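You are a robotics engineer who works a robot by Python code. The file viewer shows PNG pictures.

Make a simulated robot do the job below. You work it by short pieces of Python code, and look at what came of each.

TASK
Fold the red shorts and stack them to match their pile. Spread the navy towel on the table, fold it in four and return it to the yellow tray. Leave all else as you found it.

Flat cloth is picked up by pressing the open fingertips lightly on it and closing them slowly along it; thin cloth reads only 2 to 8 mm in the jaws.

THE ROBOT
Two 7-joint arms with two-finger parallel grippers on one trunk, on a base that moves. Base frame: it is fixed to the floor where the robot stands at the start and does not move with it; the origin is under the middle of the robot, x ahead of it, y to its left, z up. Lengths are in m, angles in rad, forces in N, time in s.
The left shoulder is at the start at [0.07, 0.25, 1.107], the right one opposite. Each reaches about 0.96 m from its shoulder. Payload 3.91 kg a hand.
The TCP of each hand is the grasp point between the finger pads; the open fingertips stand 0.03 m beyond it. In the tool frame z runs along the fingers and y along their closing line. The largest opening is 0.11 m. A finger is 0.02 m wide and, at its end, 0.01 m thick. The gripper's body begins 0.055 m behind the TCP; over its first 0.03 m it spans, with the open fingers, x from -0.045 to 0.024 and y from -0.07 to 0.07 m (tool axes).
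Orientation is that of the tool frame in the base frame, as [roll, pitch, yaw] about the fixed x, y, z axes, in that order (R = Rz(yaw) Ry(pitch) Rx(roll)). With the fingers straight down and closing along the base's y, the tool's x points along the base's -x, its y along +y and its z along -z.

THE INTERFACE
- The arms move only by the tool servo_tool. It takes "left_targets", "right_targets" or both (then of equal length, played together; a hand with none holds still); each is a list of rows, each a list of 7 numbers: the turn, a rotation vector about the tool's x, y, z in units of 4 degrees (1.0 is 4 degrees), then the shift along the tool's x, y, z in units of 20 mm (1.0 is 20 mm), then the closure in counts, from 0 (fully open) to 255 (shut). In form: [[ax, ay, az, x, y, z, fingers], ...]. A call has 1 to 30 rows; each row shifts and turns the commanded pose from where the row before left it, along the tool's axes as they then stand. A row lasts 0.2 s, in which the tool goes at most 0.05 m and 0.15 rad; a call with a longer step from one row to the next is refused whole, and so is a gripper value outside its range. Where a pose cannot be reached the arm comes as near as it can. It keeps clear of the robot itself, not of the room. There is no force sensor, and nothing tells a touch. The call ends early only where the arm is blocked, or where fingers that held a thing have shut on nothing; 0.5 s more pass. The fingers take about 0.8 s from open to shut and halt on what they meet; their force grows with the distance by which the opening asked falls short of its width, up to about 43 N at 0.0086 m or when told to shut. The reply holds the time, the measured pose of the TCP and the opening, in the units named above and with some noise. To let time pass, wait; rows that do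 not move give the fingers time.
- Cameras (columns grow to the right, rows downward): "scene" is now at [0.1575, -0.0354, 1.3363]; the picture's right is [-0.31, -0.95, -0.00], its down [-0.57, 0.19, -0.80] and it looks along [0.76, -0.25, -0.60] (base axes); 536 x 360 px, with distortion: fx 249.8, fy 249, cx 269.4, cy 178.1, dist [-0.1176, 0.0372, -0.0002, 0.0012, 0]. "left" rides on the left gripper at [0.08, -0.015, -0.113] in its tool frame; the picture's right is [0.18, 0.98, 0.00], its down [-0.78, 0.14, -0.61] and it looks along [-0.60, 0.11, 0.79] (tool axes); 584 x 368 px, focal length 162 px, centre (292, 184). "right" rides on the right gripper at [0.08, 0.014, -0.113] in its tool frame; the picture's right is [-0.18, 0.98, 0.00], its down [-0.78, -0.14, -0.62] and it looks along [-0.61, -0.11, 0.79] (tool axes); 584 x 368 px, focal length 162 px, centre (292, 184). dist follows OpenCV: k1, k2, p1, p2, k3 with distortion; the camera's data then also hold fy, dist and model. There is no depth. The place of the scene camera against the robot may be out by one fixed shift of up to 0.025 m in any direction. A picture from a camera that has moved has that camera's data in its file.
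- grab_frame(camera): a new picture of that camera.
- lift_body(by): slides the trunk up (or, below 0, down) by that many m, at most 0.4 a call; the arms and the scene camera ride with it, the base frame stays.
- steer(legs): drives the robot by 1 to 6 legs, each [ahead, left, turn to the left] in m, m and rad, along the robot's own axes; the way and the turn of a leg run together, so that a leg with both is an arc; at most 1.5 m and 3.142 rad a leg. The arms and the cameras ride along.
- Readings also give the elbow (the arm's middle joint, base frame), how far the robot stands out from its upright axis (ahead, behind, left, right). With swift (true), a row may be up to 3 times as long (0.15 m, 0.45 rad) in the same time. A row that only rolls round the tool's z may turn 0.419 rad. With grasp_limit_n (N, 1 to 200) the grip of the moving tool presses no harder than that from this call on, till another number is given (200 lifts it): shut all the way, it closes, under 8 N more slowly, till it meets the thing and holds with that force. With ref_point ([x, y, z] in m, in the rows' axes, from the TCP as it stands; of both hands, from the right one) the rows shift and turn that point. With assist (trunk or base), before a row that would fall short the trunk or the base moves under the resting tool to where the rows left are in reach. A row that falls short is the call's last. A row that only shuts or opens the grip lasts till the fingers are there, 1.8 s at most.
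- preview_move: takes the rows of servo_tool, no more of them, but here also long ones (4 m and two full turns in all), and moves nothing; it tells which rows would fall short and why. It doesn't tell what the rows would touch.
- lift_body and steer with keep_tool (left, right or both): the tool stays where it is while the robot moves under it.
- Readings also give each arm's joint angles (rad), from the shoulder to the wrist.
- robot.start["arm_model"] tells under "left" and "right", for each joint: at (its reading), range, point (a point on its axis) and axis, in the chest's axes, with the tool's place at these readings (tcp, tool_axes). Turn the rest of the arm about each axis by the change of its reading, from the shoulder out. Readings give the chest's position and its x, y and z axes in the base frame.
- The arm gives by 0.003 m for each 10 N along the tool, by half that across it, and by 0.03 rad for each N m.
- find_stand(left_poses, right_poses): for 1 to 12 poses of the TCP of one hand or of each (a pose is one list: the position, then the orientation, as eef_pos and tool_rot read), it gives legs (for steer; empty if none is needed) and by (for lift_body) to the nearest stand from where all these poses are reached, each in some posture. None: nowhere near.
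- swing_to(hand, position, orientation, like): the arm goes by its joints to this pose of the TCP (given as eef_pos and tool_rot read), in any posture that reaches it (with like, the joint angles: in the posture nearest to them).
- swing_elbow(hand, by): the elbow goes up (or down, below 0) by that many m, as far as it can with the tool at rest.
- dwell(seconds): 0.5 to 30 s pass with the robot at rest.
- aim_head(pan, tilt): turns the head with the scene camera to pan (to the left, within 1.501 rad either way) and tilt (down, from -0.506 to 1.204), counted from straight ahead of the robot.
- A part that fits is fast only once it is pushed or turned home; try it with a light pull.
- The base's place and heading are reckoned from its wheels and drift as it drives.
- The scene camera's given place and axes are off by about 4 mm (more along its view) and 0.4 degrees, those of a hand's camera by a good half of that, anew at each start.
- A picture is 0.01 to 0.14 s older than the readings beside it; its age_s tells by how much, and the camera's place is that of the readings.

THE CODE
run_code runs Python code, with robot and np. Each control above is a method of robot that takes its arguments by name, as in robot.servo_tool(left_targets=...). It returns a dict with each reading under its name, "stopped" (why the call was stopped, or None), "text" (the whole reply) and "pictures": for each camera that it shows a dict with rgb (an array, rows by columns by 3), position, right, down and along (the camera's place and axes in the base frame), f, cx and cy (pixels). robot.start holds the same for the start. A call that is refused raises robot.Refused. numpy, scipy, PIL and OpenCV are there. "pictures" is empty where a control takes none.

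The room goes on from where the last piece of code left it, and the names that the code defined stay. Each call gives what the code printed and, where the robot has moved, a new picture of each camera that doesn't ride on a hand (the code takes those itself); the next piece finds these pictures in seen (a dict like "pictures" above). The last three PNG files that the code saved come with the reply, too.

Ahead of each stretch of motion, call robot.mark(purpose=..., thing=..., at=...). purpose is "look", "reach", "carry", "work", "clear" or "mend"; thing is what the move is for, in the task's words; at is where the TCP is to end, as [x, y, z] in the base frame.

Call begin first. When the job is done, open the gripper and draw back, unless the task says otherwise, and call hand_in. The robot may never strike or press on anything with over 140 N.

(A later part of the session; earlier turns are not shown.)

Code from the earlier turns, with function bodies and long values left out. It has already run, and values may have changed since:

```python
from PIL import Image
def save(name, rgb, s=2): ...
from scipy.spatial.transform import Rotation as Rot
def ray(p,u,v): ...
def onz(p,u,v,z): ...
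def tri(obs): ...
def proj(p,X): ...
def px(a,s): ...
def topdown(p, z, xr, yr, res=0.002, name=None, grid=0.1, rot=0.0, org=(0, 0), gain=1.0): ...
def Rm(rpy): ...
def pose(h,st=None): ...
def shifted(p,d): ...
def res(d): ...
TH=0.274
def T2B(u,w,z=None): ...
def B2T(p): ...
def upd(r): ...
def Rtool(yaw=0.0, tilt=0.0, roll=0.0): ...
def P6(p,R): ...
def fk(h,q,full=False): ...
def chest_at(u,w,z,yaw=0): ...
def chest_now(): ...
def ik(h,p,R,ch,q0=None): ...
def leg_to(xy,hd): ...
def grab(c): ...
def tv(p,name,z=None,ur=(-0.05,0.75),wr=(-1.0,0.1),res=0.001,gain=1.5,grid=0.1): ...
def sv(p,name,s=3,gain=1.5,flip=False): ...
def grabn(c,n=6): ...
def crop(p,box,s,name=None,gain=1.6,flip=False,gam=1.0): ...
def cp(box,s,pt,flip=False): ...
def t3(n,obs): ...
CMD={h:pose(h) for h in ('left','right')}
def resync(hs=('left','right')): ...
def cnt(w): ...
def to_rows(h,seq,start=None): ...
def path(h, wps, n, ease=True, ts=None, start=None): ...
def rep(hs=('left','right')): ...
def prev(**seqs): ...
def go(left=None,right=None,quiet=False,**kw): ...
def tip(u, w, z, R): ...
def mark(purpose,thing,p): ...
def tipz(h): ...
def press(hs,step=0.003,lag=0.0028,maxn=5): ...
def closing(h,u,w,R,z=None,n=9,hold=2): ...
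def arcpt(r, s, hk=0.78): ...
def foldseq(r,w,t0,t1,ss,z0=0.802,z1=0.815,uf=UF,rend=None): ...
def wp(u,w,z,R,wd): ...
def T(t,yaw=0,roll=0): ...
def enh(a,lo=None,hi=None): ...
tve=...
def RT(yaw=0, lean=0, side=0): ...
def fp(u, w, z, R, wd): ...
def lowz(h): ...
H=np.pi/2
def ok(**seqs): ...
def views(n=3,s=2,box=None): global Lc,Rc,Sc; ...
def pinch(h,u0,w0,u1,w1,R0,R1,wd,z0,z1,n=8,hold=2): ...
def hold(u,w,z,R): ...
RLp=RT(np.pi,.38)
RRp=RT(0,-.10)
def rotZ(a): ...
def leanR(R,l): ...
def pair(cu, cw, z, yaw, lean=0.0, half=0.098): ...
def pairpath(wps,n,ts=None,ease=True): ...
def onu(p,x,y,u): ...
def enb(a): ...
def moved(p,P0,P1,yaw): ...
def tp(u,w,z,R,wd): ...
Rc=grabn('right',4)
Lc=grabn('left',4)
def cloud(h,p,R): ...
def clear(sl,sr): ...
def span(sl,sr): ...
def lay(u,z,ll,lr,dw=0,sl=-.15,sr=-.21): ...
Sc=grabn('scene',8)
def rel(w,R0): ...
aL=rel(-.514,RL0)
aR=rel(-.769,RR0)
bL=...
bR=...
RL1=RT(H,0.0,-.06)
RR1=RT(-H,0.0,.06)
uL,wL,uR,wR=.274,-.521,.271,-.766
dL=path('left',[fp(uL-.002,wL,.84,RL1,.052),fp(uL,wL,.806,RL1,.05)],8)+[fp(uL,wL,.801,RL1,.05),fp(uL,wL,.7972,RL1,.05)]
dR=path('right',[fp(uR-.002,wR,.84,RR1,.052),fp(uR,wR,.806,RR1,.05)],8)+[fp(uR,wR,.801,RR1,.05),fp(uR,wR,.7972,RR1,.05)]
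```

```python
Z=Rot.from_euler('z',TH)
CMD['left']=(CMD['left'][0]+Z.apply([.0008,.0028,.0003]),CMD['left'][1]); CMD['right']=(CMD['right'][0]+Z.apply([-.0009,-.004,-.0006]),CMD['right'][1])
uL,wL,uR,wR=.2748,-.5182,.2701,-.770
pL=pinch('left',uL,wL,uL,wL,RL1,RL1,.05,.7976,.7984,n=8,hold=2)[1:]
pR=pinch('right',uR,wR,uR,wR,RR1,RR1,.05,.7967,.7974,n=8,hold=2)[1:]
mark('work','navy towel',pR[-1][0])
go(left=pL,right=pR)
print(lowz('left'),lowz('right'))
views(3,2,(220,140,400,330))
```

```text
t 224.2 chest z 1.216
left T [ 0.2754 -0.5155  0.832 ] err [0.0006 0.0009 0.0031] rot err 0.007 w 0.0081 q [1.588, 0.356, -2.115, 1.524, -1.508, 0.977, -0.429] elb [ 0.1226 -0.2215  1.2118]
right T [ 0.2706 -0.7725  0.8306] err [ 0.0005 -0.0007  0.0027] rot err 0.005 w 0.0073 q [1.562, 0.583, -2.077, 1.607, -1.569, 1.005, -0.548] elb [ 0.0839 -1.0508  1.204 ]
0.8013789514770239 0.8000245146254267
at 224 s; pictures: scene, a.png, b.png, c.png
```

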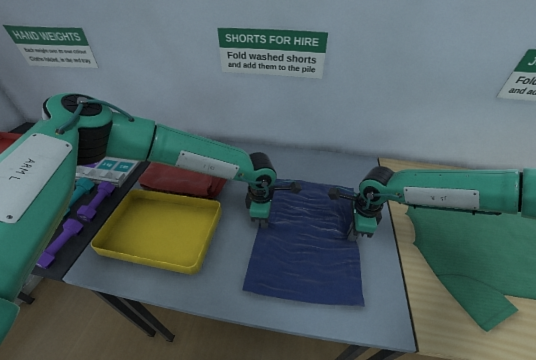

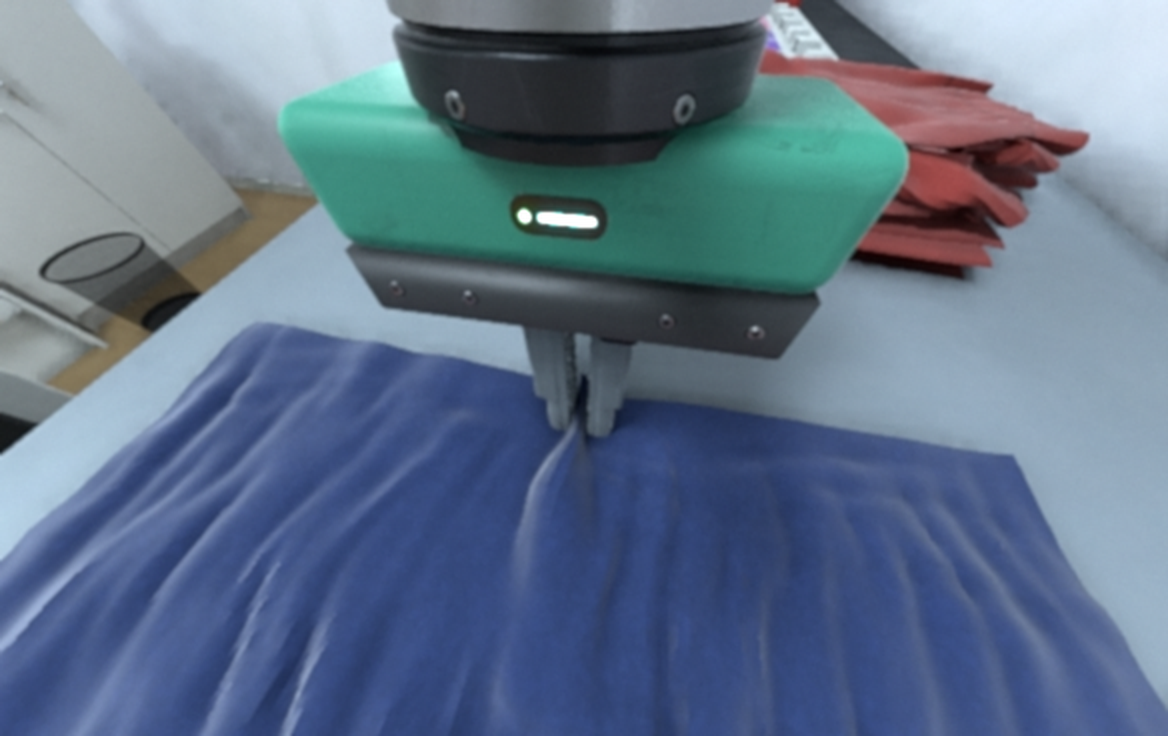

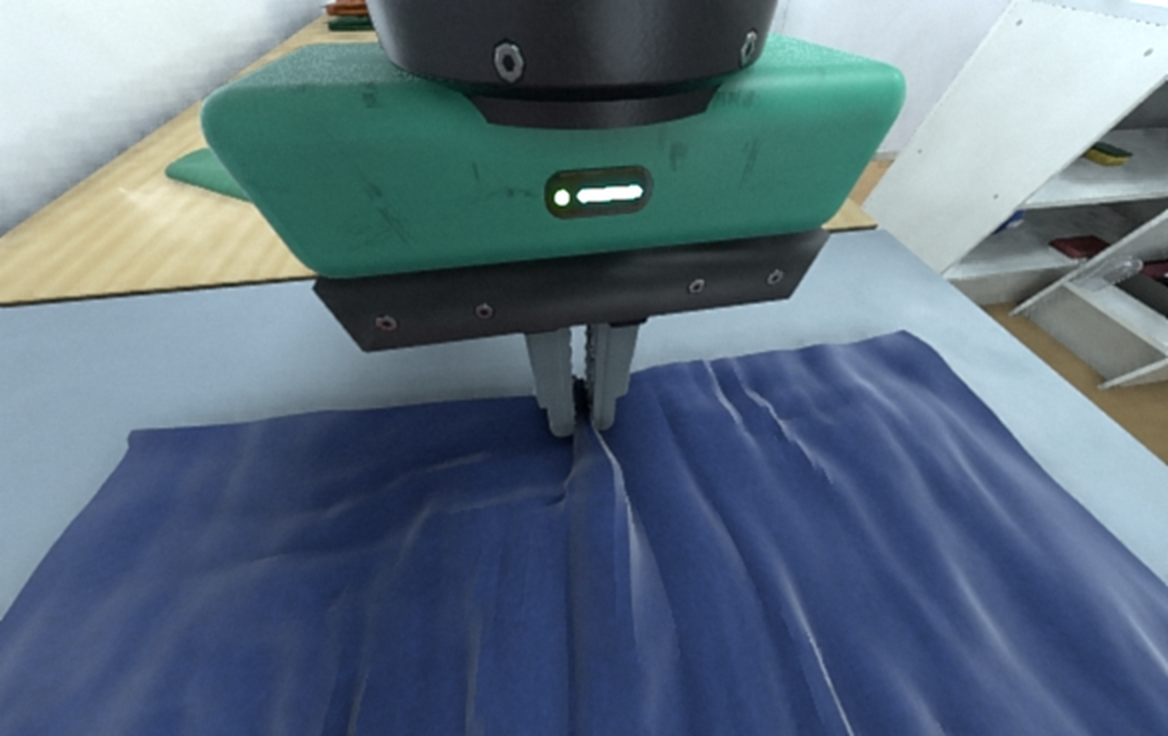

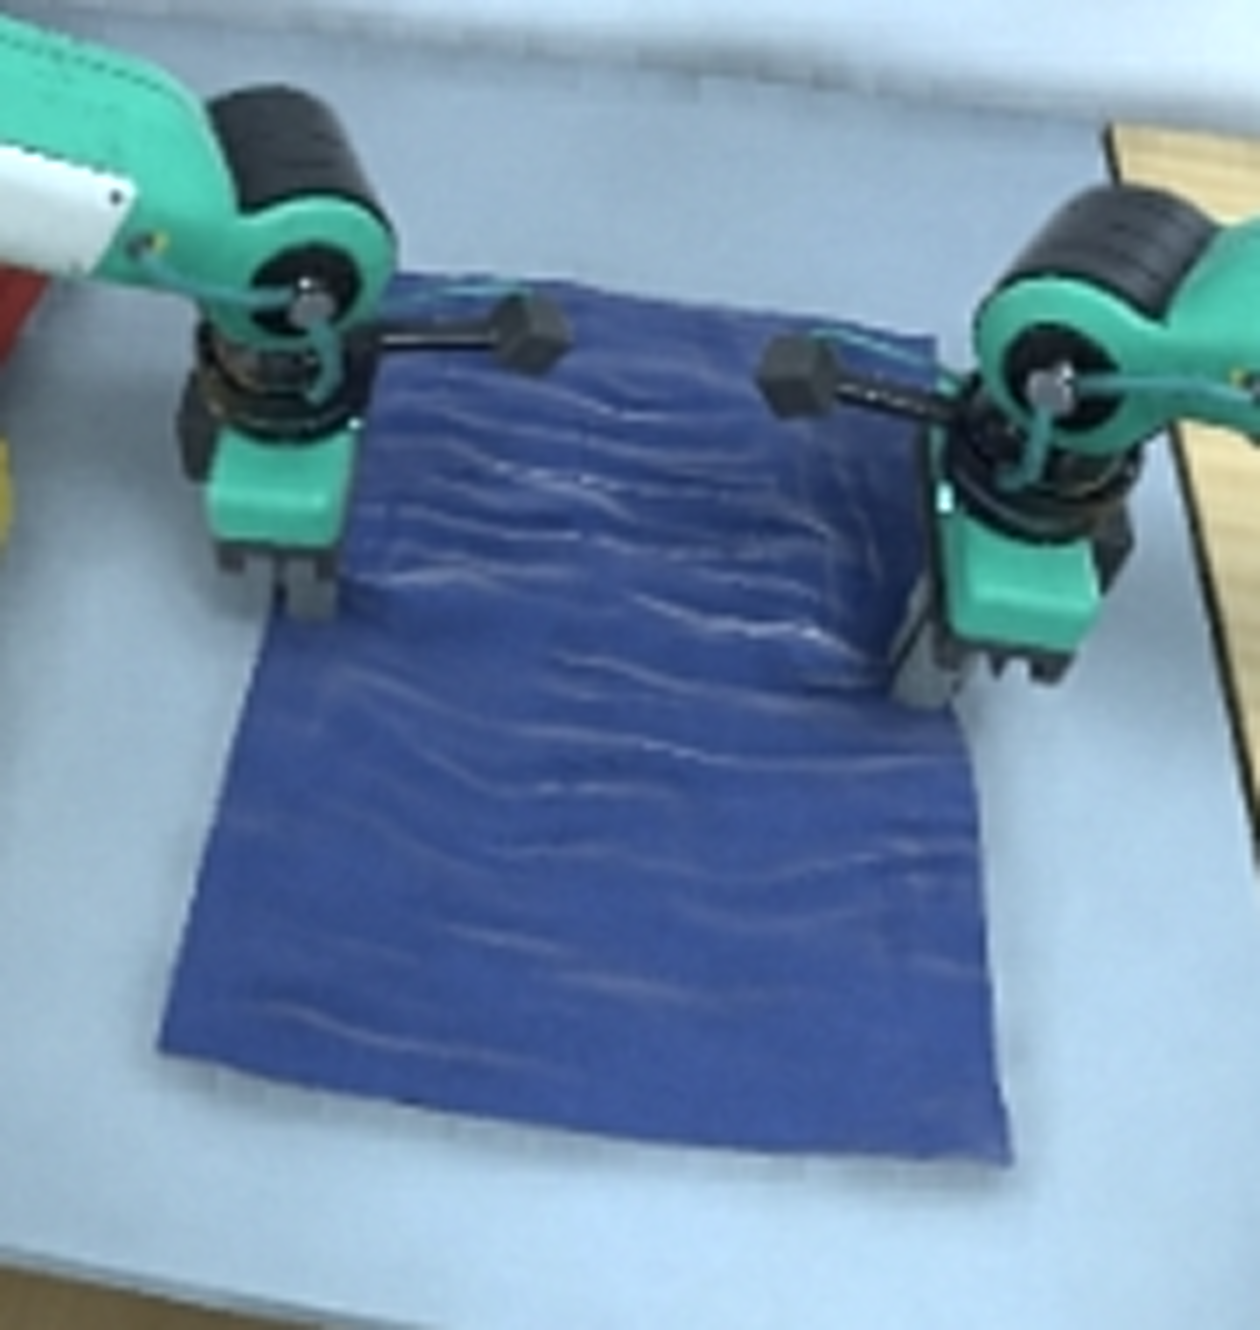

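```python
def f1(u,z,l,sp=0.0):
    return hold(u+.002,wL+sp,z+.0005,RT(H,l,-.06)), hold(u-.002,wR-sp,z,RT(-H,l,.06))
WP=[f1(.2725,.86,0),f1(.275,.98,0.02),f1(.32,1.04,.15),f1(.43,1.04,.3)]
sL=path('left',[w[0] for w in WP],22); sR=path('right',[w[1] for w in WP],22)
print(clear(sL,sR))
if ok(left=sL,right=sR):
    mark('work','navy towel',sR[-1][0])
    go(left=sL,right=sR)
    views(3,2,(220,90,400,280))
```

```text
[0.057 0.057 0.057 0.057 0.057 0.057 0.057 0.057 0.057 0.057 0.057 0.057 0.057 0.057 0.057 0.057 0.057 0.057 0.057 0.057 0.057 0.056]
left max step 0.026 m 0.038 rad
right max step 0.026 m 0.038 rad
every row is in reach
t 229.2 chest z 1.2152
left T [ 0.4228 -0.5175  1.0722] err [-0.0003 -0.001  -0.0005] rot err 0.007 w 0.0043 q [1.873, 0.316, -1.972, 1.286, -1.426, 1.14, -0.616] elb [ 0.1125 -0.2393  1.3231]
right T [ 0.4195 -0.7712  1.0717] err [ 0.0003  0.0005 -0.0005] rot err 0.005 w 0.0069 q [1.85, 0.517, -1.922, 1.372, -1.482, 1.173, -0.723] elb [ 0.0855 -1.0263  1.3068]
at 230 s; pictures: scene, a.png, b.png, c.png
```

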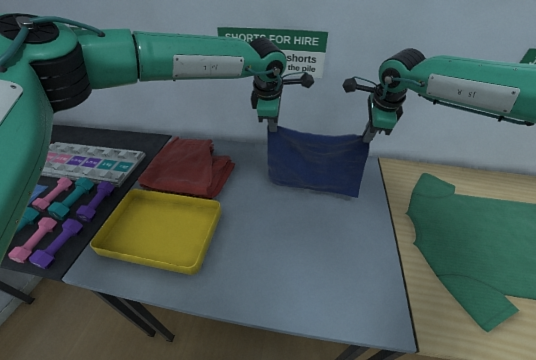

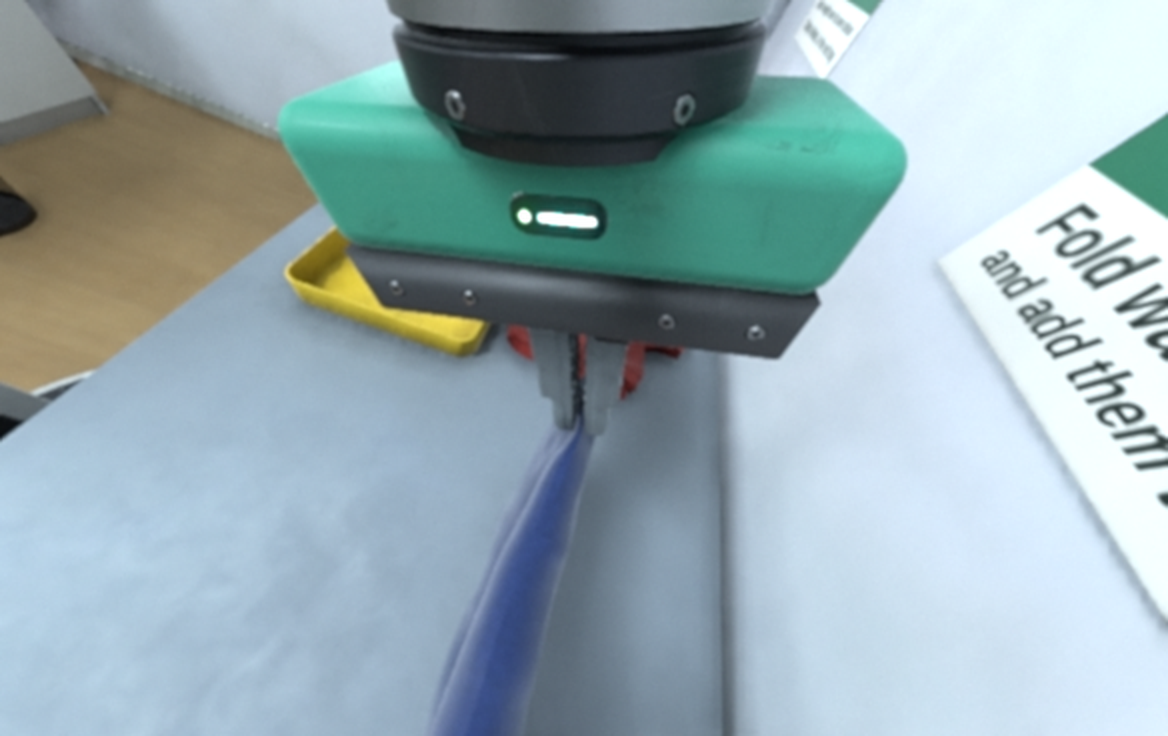

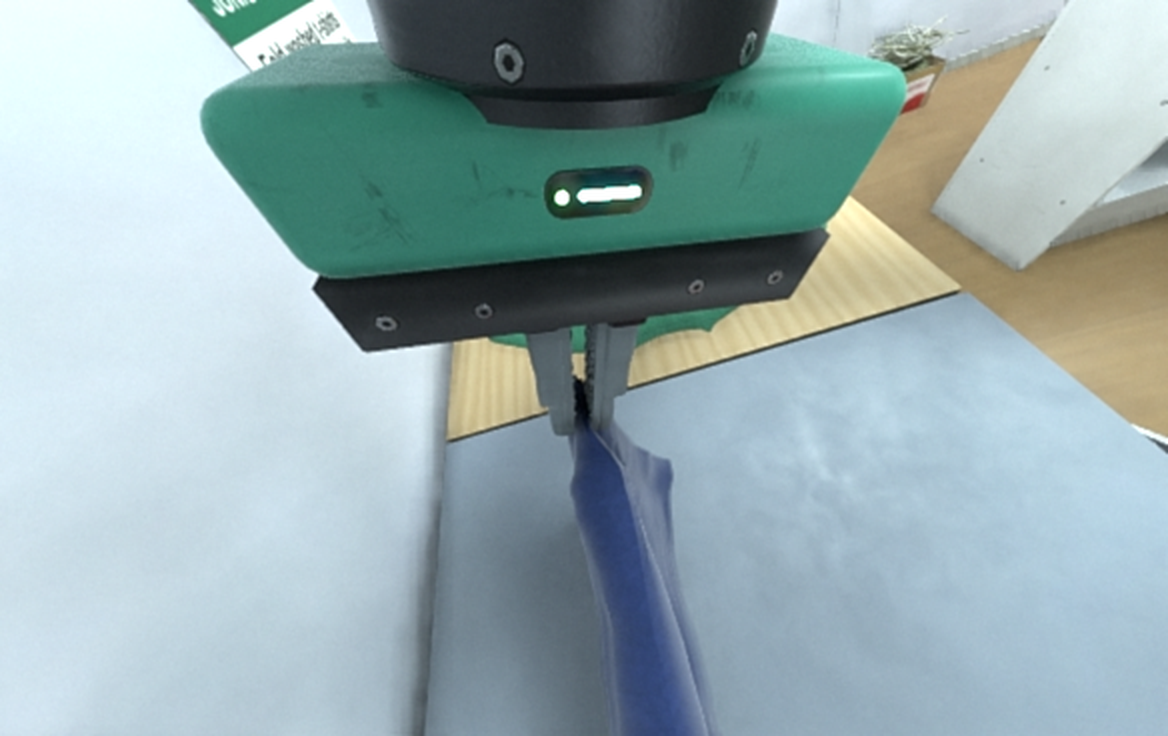

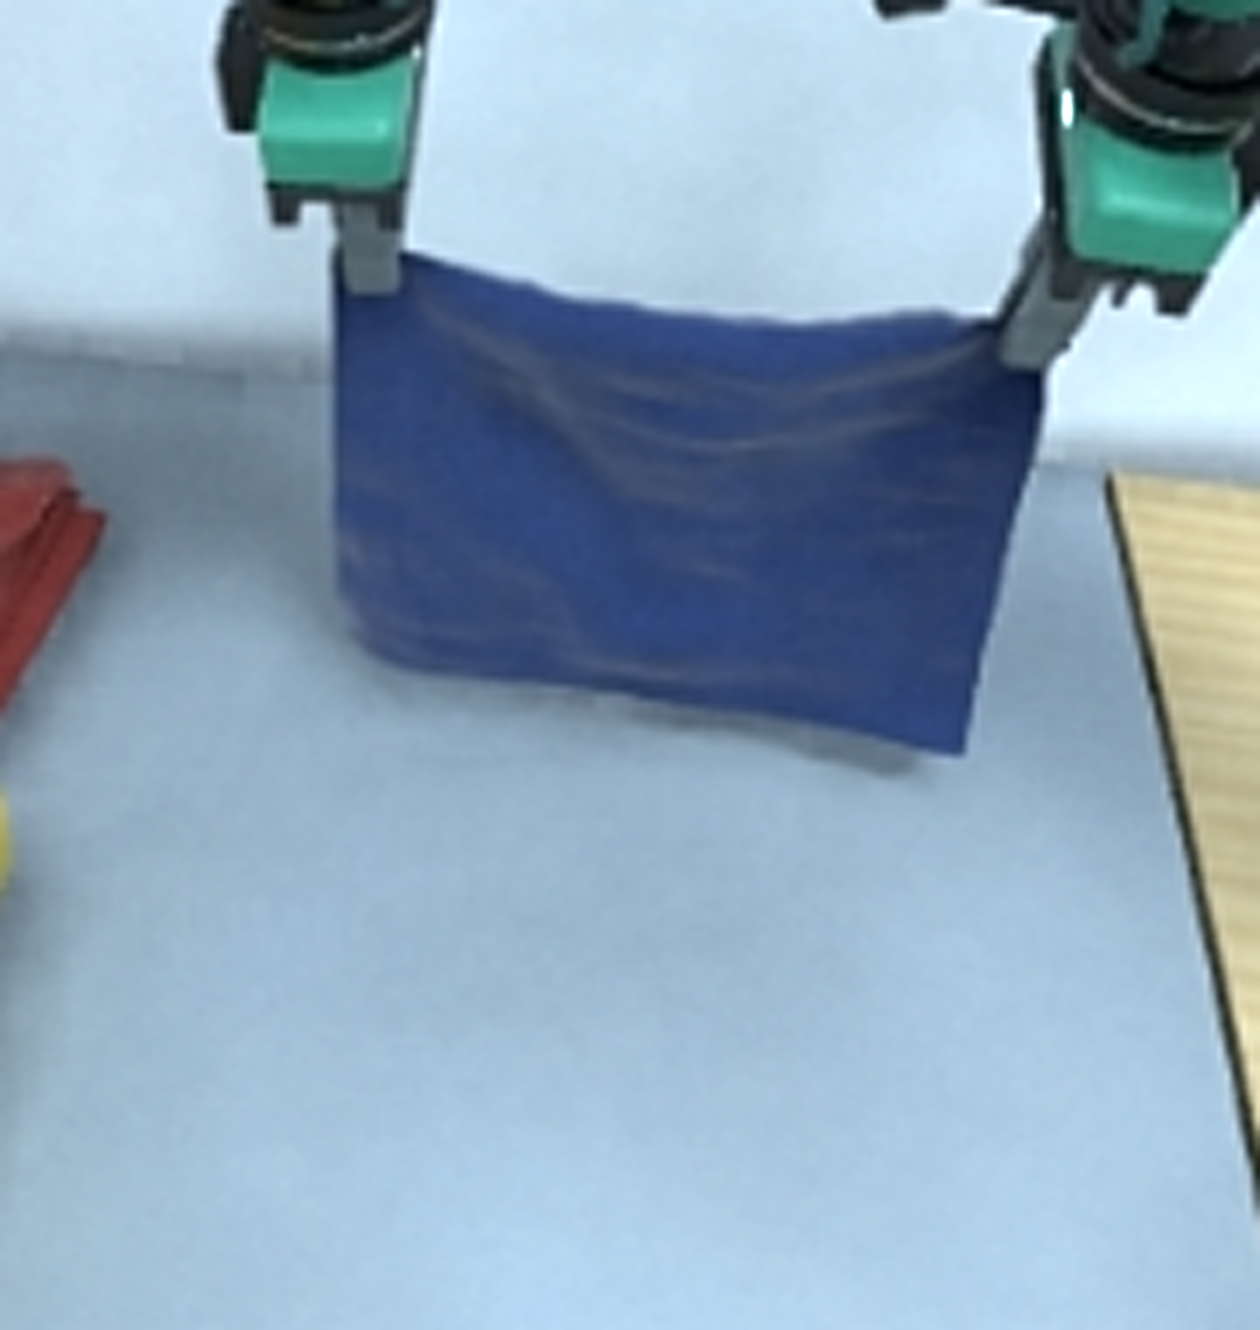

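```python
WP=[f1(.385,1.003,.38,.0015),f1(.275,.895,.52,.002),f1(.205,.83,.62,.002),f1(.175,.808,.65,.002)]
sL=path('left',[w[0] for w in WP],20); sR=path('right',[w[1] for w in WP],20)
print(clear(sL,sR))
if ok(left=sL,right=sR):
    mark('work','navy towel',sR[-1][0])
    go(left=sL,right=sR)
    views(3,2,(220,140,400,330))
```

```text
[0.057 0.058 0.058 0.059 0.059 0.059 0.06  0.06  0.059 0.059 0.059 0.059 0.059 0.059 0.058 0.058 0.058 0.058 0.058 0.058]
left max step 0.023 m 0.022 rad
right max step 0.023 m 0.022 rad
every row is in reach
t 236.5 chest z 1.2157
left T [ 0.1581 -0.5141  0.8384] err [-0.0007  0.0007 -0.0006] rot err 0.003 w 0.0042 q [1.567, 0.382, -2.283, 2.138, -2.683, 1.253, 0.648] elb [ 0.1184 -0.2109  1.2022]
right T [ 0.1552 -0.7735  0.8386] err [ 0.0003 -0.0001  0.0001] rot err 0.005 w 0.0068 q [1.456, 0.75, -2.189, 2.227, -2.82, 1.197, 0.386] elb [ 0.0402 -1.1061  1.1692]
at 237 s; pictures: scene, a.png, b.png, c.png
```

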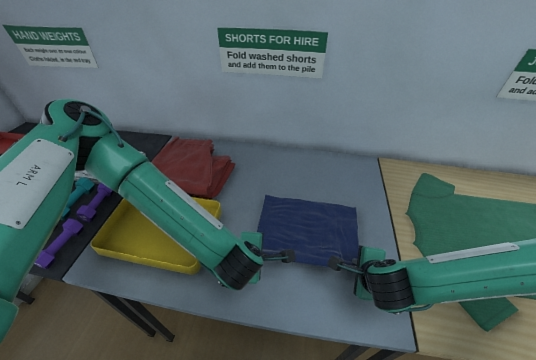

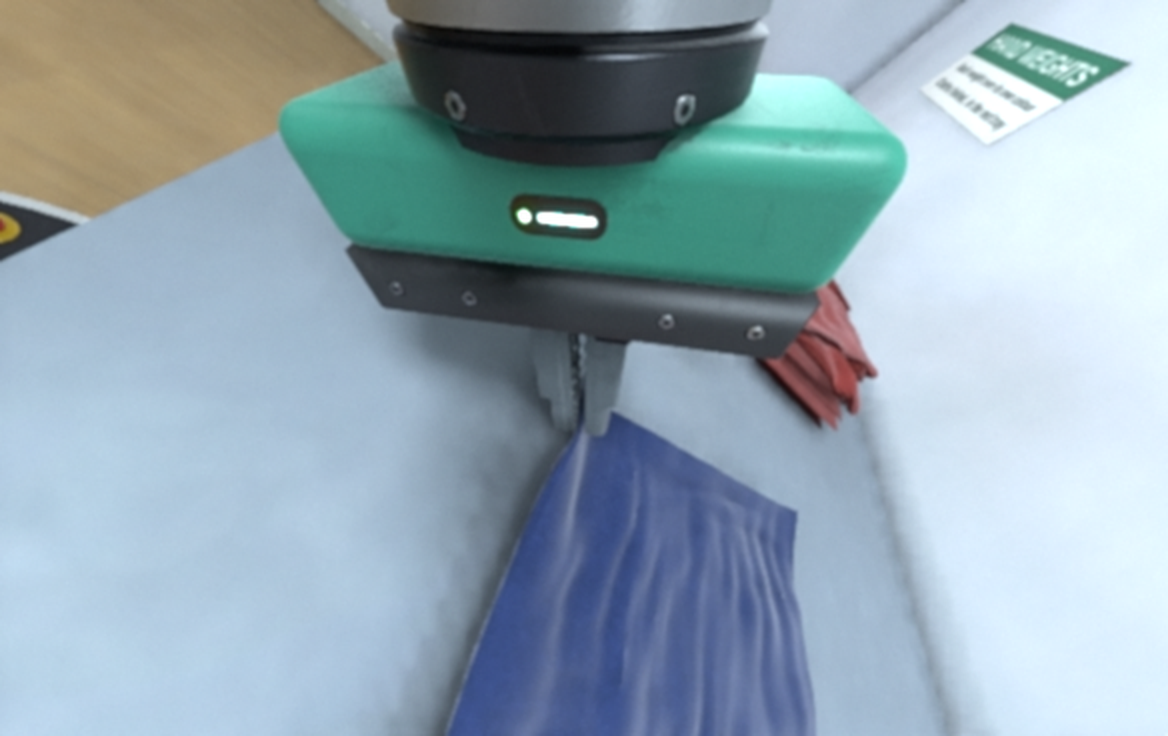

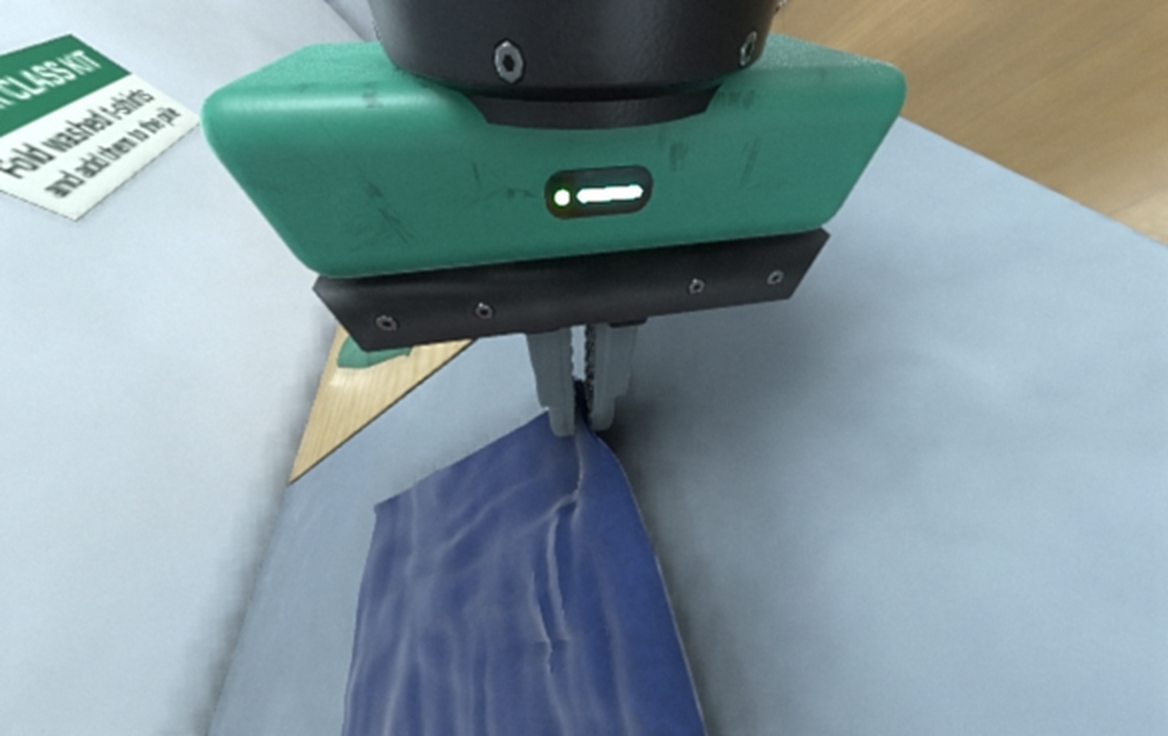

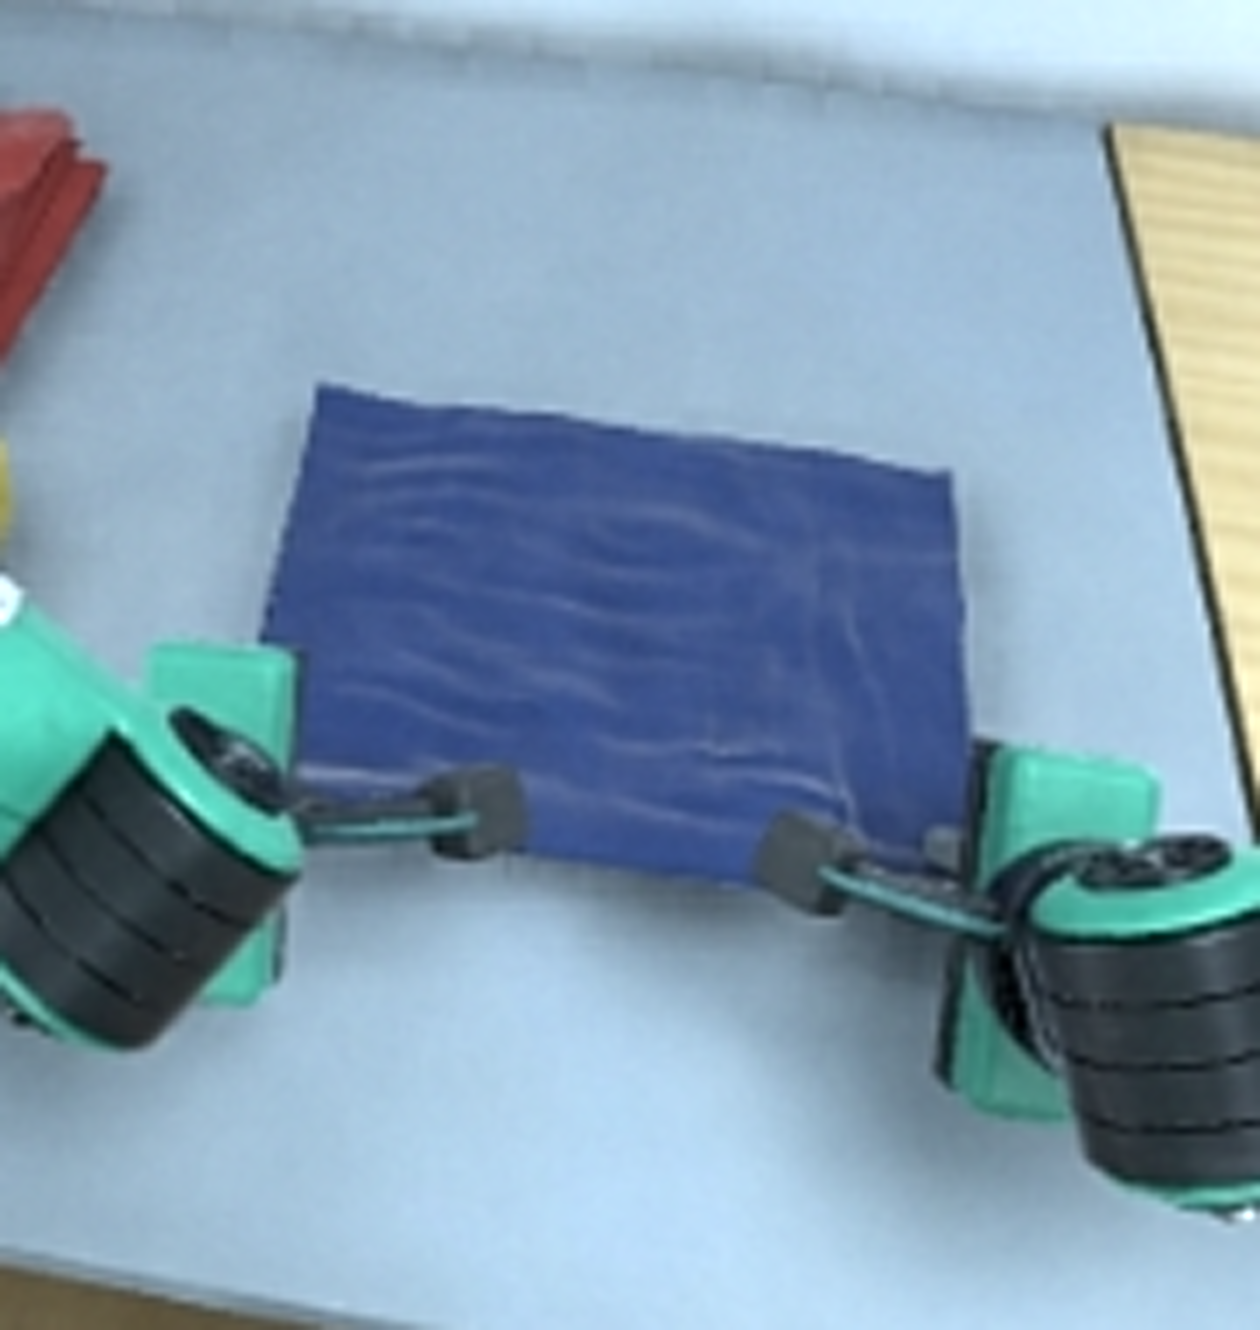

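```python
Lc=grabn('left',6);Rc=grabn('right',6);Sc=grabn('scene',6)
tve(Sc,'c.png',0.803,(0.1,0.46),(-0.86,-0.44),0.0005,0.05,2.0)
a=crop(Lc,(150,0,330,180),6,None,1.8,True); b=crop(Rc,(260,0,440,180),6,None,1.8,True)
Image.fromarray(a).save('a.png'); Image.fromarray(b).save('b.png')
print(np.allclose(RLp,RT(np.pi,.38)),np.allclose(RRp,RT(0,-.10)))
```

```text
True True
at 237 s; pictures: c.png, a.png, b.png
```

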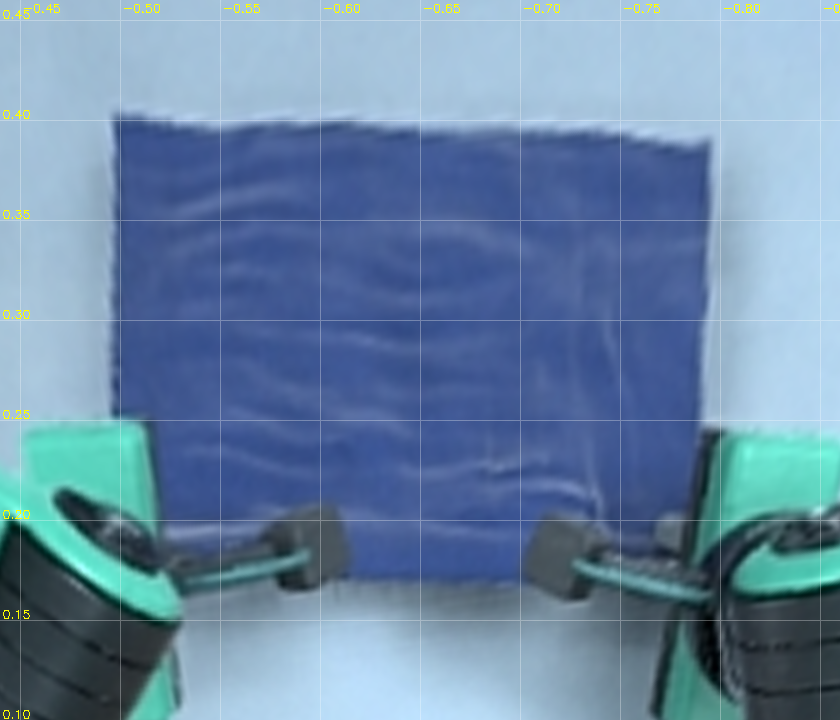

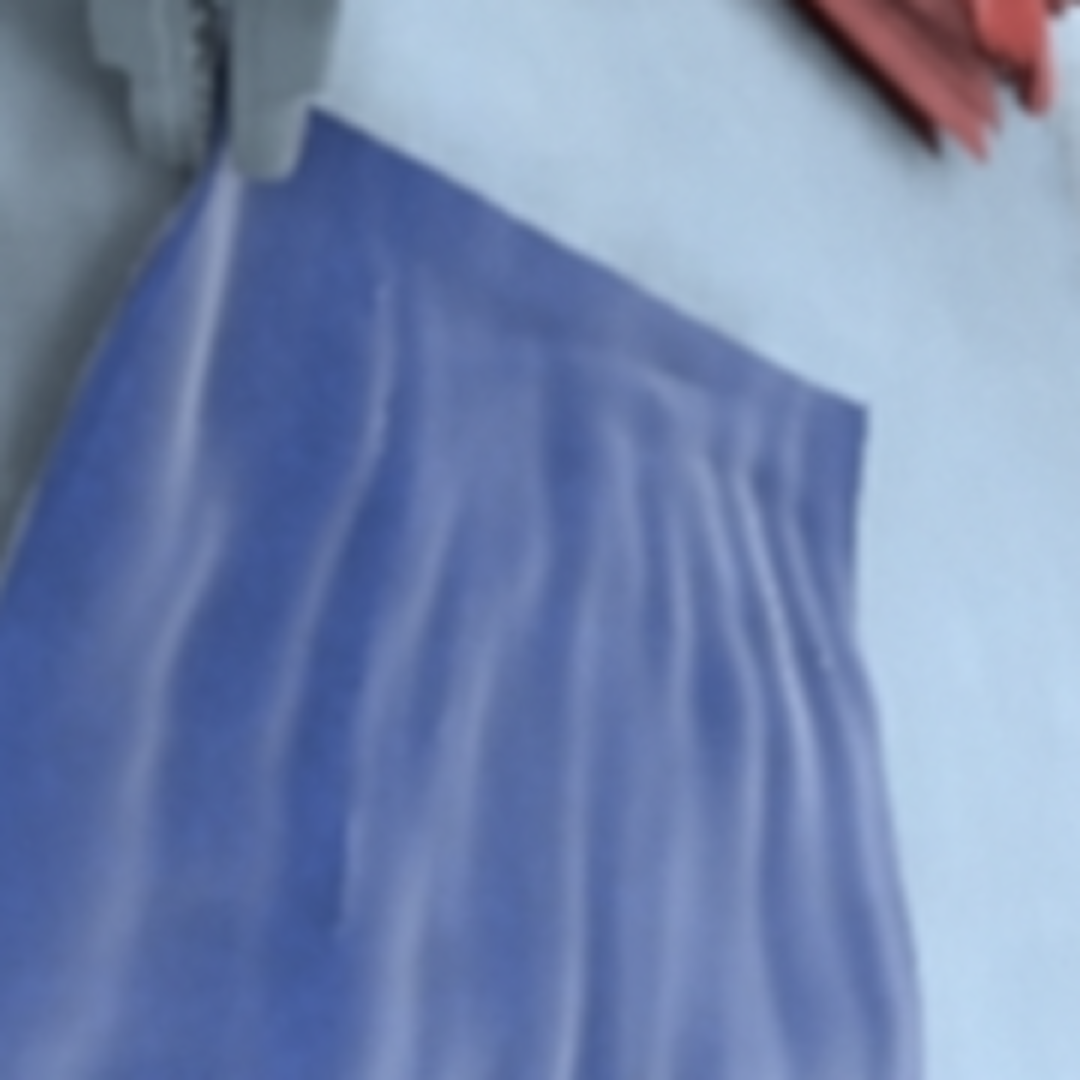

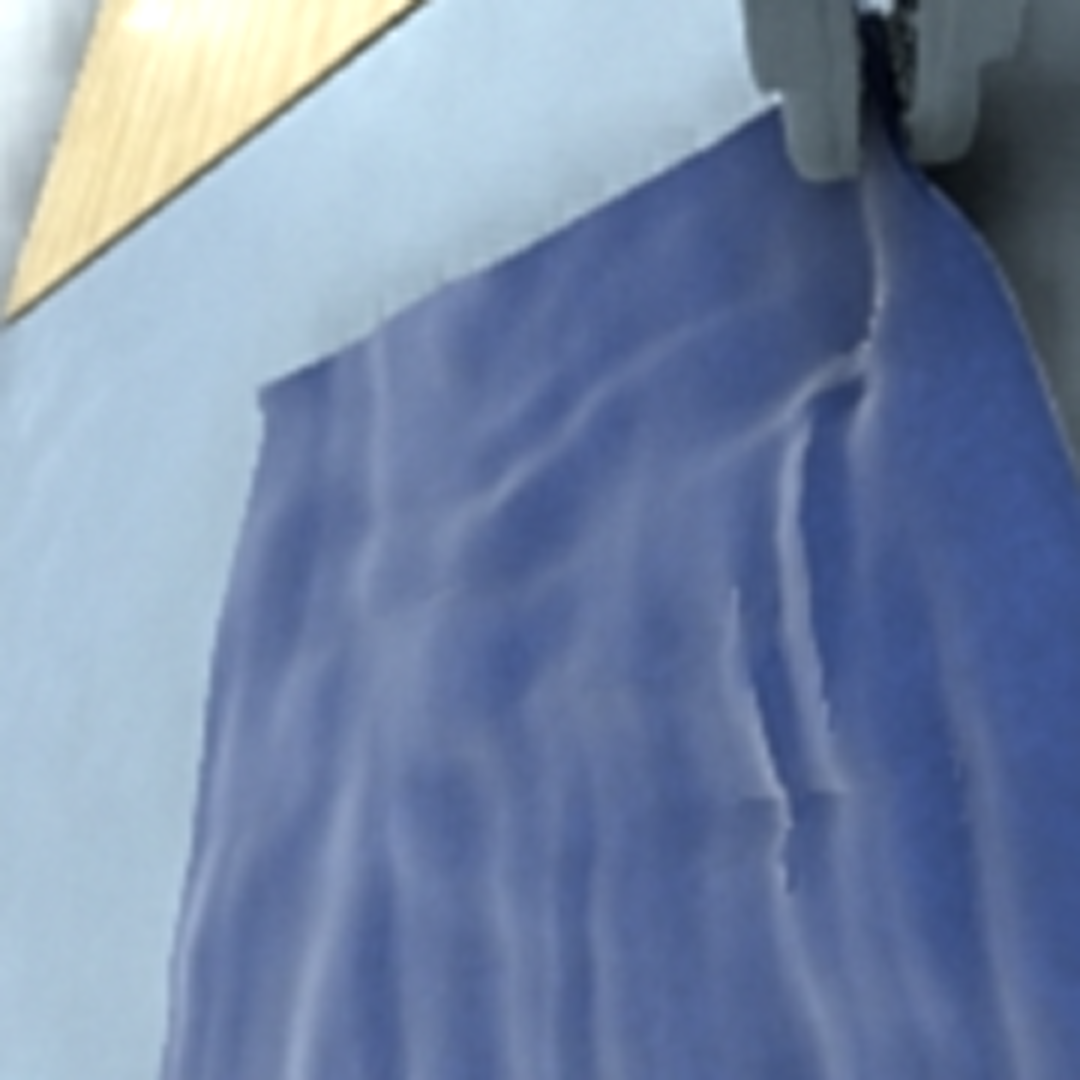

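```python
for l,r in ((.38,-.10),(.38,-.2),(.3,-.25),(.35,-.25)):
    RLp=RT(np.pi,l); RRp=RT(0,r); a,b=pair(.278,-.644,.80,0,0,.09); print(l,r,clear([a],[b]))
RLp=RT(np.pi,.36); RRp=RT(0,-.2)
RL0=RT(H,.65,-.06); RR0=RT(-H,.65,.06)
def rel(u,w,R0):
    return [fp(u-.002,w,.805,R0,0.006),fp(u-.003,w,.804,R0,.02),fp(u-.004,w,.804,R0,.032),fp(u-.006,w,.804,R0,.036)]
aL=rel(.177,wL+.002,RL0); aR=rel(.173,wR-.002,RR0)
cw=-.644
bL=path('left',[fp(.137,-.516,.81,RT(H,.62,-.06),.04),fp(.125,-.516,.845,RT(H,.55,-.07),.045),fp(.14,-.54,.895,RT(H+.5,.45,-.12),.05),fp(.16,-.60,.90,RT(H+1.1,.4,-.08),.055),fp(.18,cw,.89,RLp,.06)],26,start=aL[-1],ts=[.12,.25,.5,.76,1])
bR=path('right',[fp(.133,-.772,.81,RT(-H,.62,.06),.04),fp(.121,-.772,.845,RT(-H,.55,.07),.045),fp(.21,-.77,.895,RT(-H+.5,.25,.14),.05),fp(.32,-.72,.90,RT(-H+1.1,-.04,.1),.055),fp(.372,cw,.89,RRp,.06)],26,start=aR[-1],ts=[.12,.25,.5,.76,1])
print(clear(aL+bL,aR+bR))
print(ok(left=aL+bL,right=aR+bR))
ch=chest_at(-.323,-.595,1.216)
seq=[pair(.278,cw,.80,0,0,.09),pair(.278,cw,.9,0,0,.09),pair(.278,cw,.98,0,0,.09),pair(.278,cw,1.0,-.5,0,.09),pair(.278,cw,1.0,-1.0,0,.09),pair(.278,cw,1.0,-H,0,.09)]
for i,h in enumerate(('left','right')):
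    q=None;out=[]
    for s in ([aL+bL,aR+bR][i][::3]+[x[i] for x in seq]):
        q,e1,e2=ik(h,s[0],s[1],ch,q); out.append(round(float(e1+.3*e2),3))
    print(h,out,q.round(2))
    for cu,cw_,cz in ((-.323,-.21,1.216),(-.323,-.30,1.216),(-.323,-.40,1.216),(-.323,-.595,1.216)):
        ch2=chest_at(cu,cw_,cz); q2=q.copy(); out=[]
        for x in [pair(.28,-.21,1.0,-H,0.1,.09),pair(.29,-.21,.93,-H,.25,.09),pair(.22,-.21,.86,-H,.4,.09),pair(.15,-.21,.81,-H,.5,.09),pair(.10,-.21,.9,-H,.4,.09)]:
            q2,e1,e2=ik(h,x[i][0],x[i][1],ch2,q2); out.append(round(float(e1+.3*e2),3))
        print('  ',cw_,out,q2.round(2))
```

```text
0.38 -0.1 [0.043]
0.38 -0.2 [0.053]
0.3 -0.25 [0.046]
0.35 -0.25 [0.054]
[0.058 0.058 0.058 0.058 0.058 0.058 0.058 0.058 0.059 0.06  0.061 0.062 0.066 0.064 0.065 0.068 0.071 0.068 0.065 0.061 0.06  0.06  0.059 0.059
 0.058 0.058 0.058 0.059 0.06  0.061]
left max step 0.014 m 0.114 rad
right max step 0.027 m 0.130 rad
every row is in reach
True
left [0.0, 0.0, 0.0, 0.0, 0.0, 0.0, 0.0, 0.0, 0.0, 0.0, 0.0, 0.0, 0.0, 0.0, 0.0, 0.0] [ 1.47  0.54 -1.45  1.65 -1.49  1.32 -0.48]
   -0.21 [0.0, 0.0, 0.0, 0.0, 0.0] [ 1.12  0.85 -1.52  2.41 -2.38  1.23 -0.03]
   -0.3 [0.0, 0.0, 0.0, 0.0, 0.0] [ 1.07  1.15 -1.47  2.45 -2.27  1.05 -0.25]
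   -0.4 [0.0, 0.0, 0.0, 0.0, 0.0] [ 1.04  1.45 -1.44  2.39 -2.06  0.84 -0.6 ]
   -0.595 [0.0, 0.0, 0.0, 0.0, 0.0] [ 1.07  1.76 -1.49  2.08 -1.37  0.7  -1.5 ]
right [0.001, 0.0, 0.0, 0.0, 0.0, 0.0, 0.0, 0.0, 0.0, 0.0, 0.0, 0.0, 0.0, 0.0, 0.0, 0.0] [ 1.89  0.62 -2.03  1.7  -1.21  1.12 -0.64]
   -0.21 [0.0, 0.0, 0.0, 0.0, 0.0] [ 1.62  0.66 -2.03  2.4  -2.34  1.17  0.33]
   -0.3 [0.0, 0.0, 0.0, 0.0, 0.0] [ 1.65  0.36 -2.01  2.28 -2.27  1.2   0.51]
   -0.4 [0.0, 0.0, 0.0, 0.0, 0.0] [ 1.71  0.06 -2.01  2.08 -2.15  1.15  0.61]
   -0.595 [0.0, 0.0, 0.0, 0.0, 0.0] [ 1.52 -0.34 -1.83  1.54 -2.07  1.29  0.41]
at 237 s; pictures: scene
```

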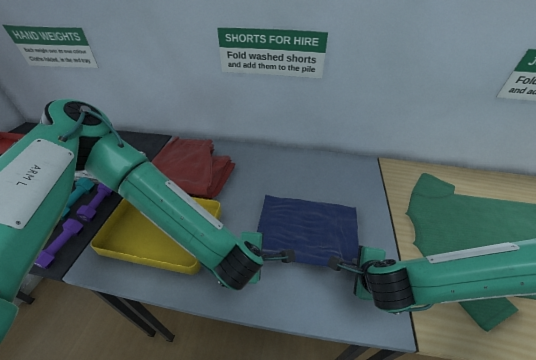

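```python
mark('clear','navy towel',bR[6][0])
SL,SR=aL+bL,aR+bR
go(left=SL[:11],right=SR[:11],quiet=True)
mark('reach','navy towel',bR[-1][0])
go(left=SL[11:],right=SR[11:])
views(4,2,(220,140,400,330))
```

```text
t 243.6 chest z 1.2152
left T [ 0.1689 -0.644   0.9206] err [-0.0005 -0.     -0.001 ] rot err 0.003 w 0.0582 q [1.435, 0.215, -1.745, 1.909, -2.129, 1.491, 1.768] elb [ 0.1323 -0.28    1.1581]
right T [ 0.3795 -0.6438  0.9206] err [ 0.0015  0.0002 -0.0008] rot err 0.008 w 0.0596 q [1.576, 0.119, -1.939, 0.911, -1.196, 1.433, -2.409] elb [ 0.1395 -0.8743  1.2099]
at 244 s; pictures: scene, a.png, b.png, c.png
```

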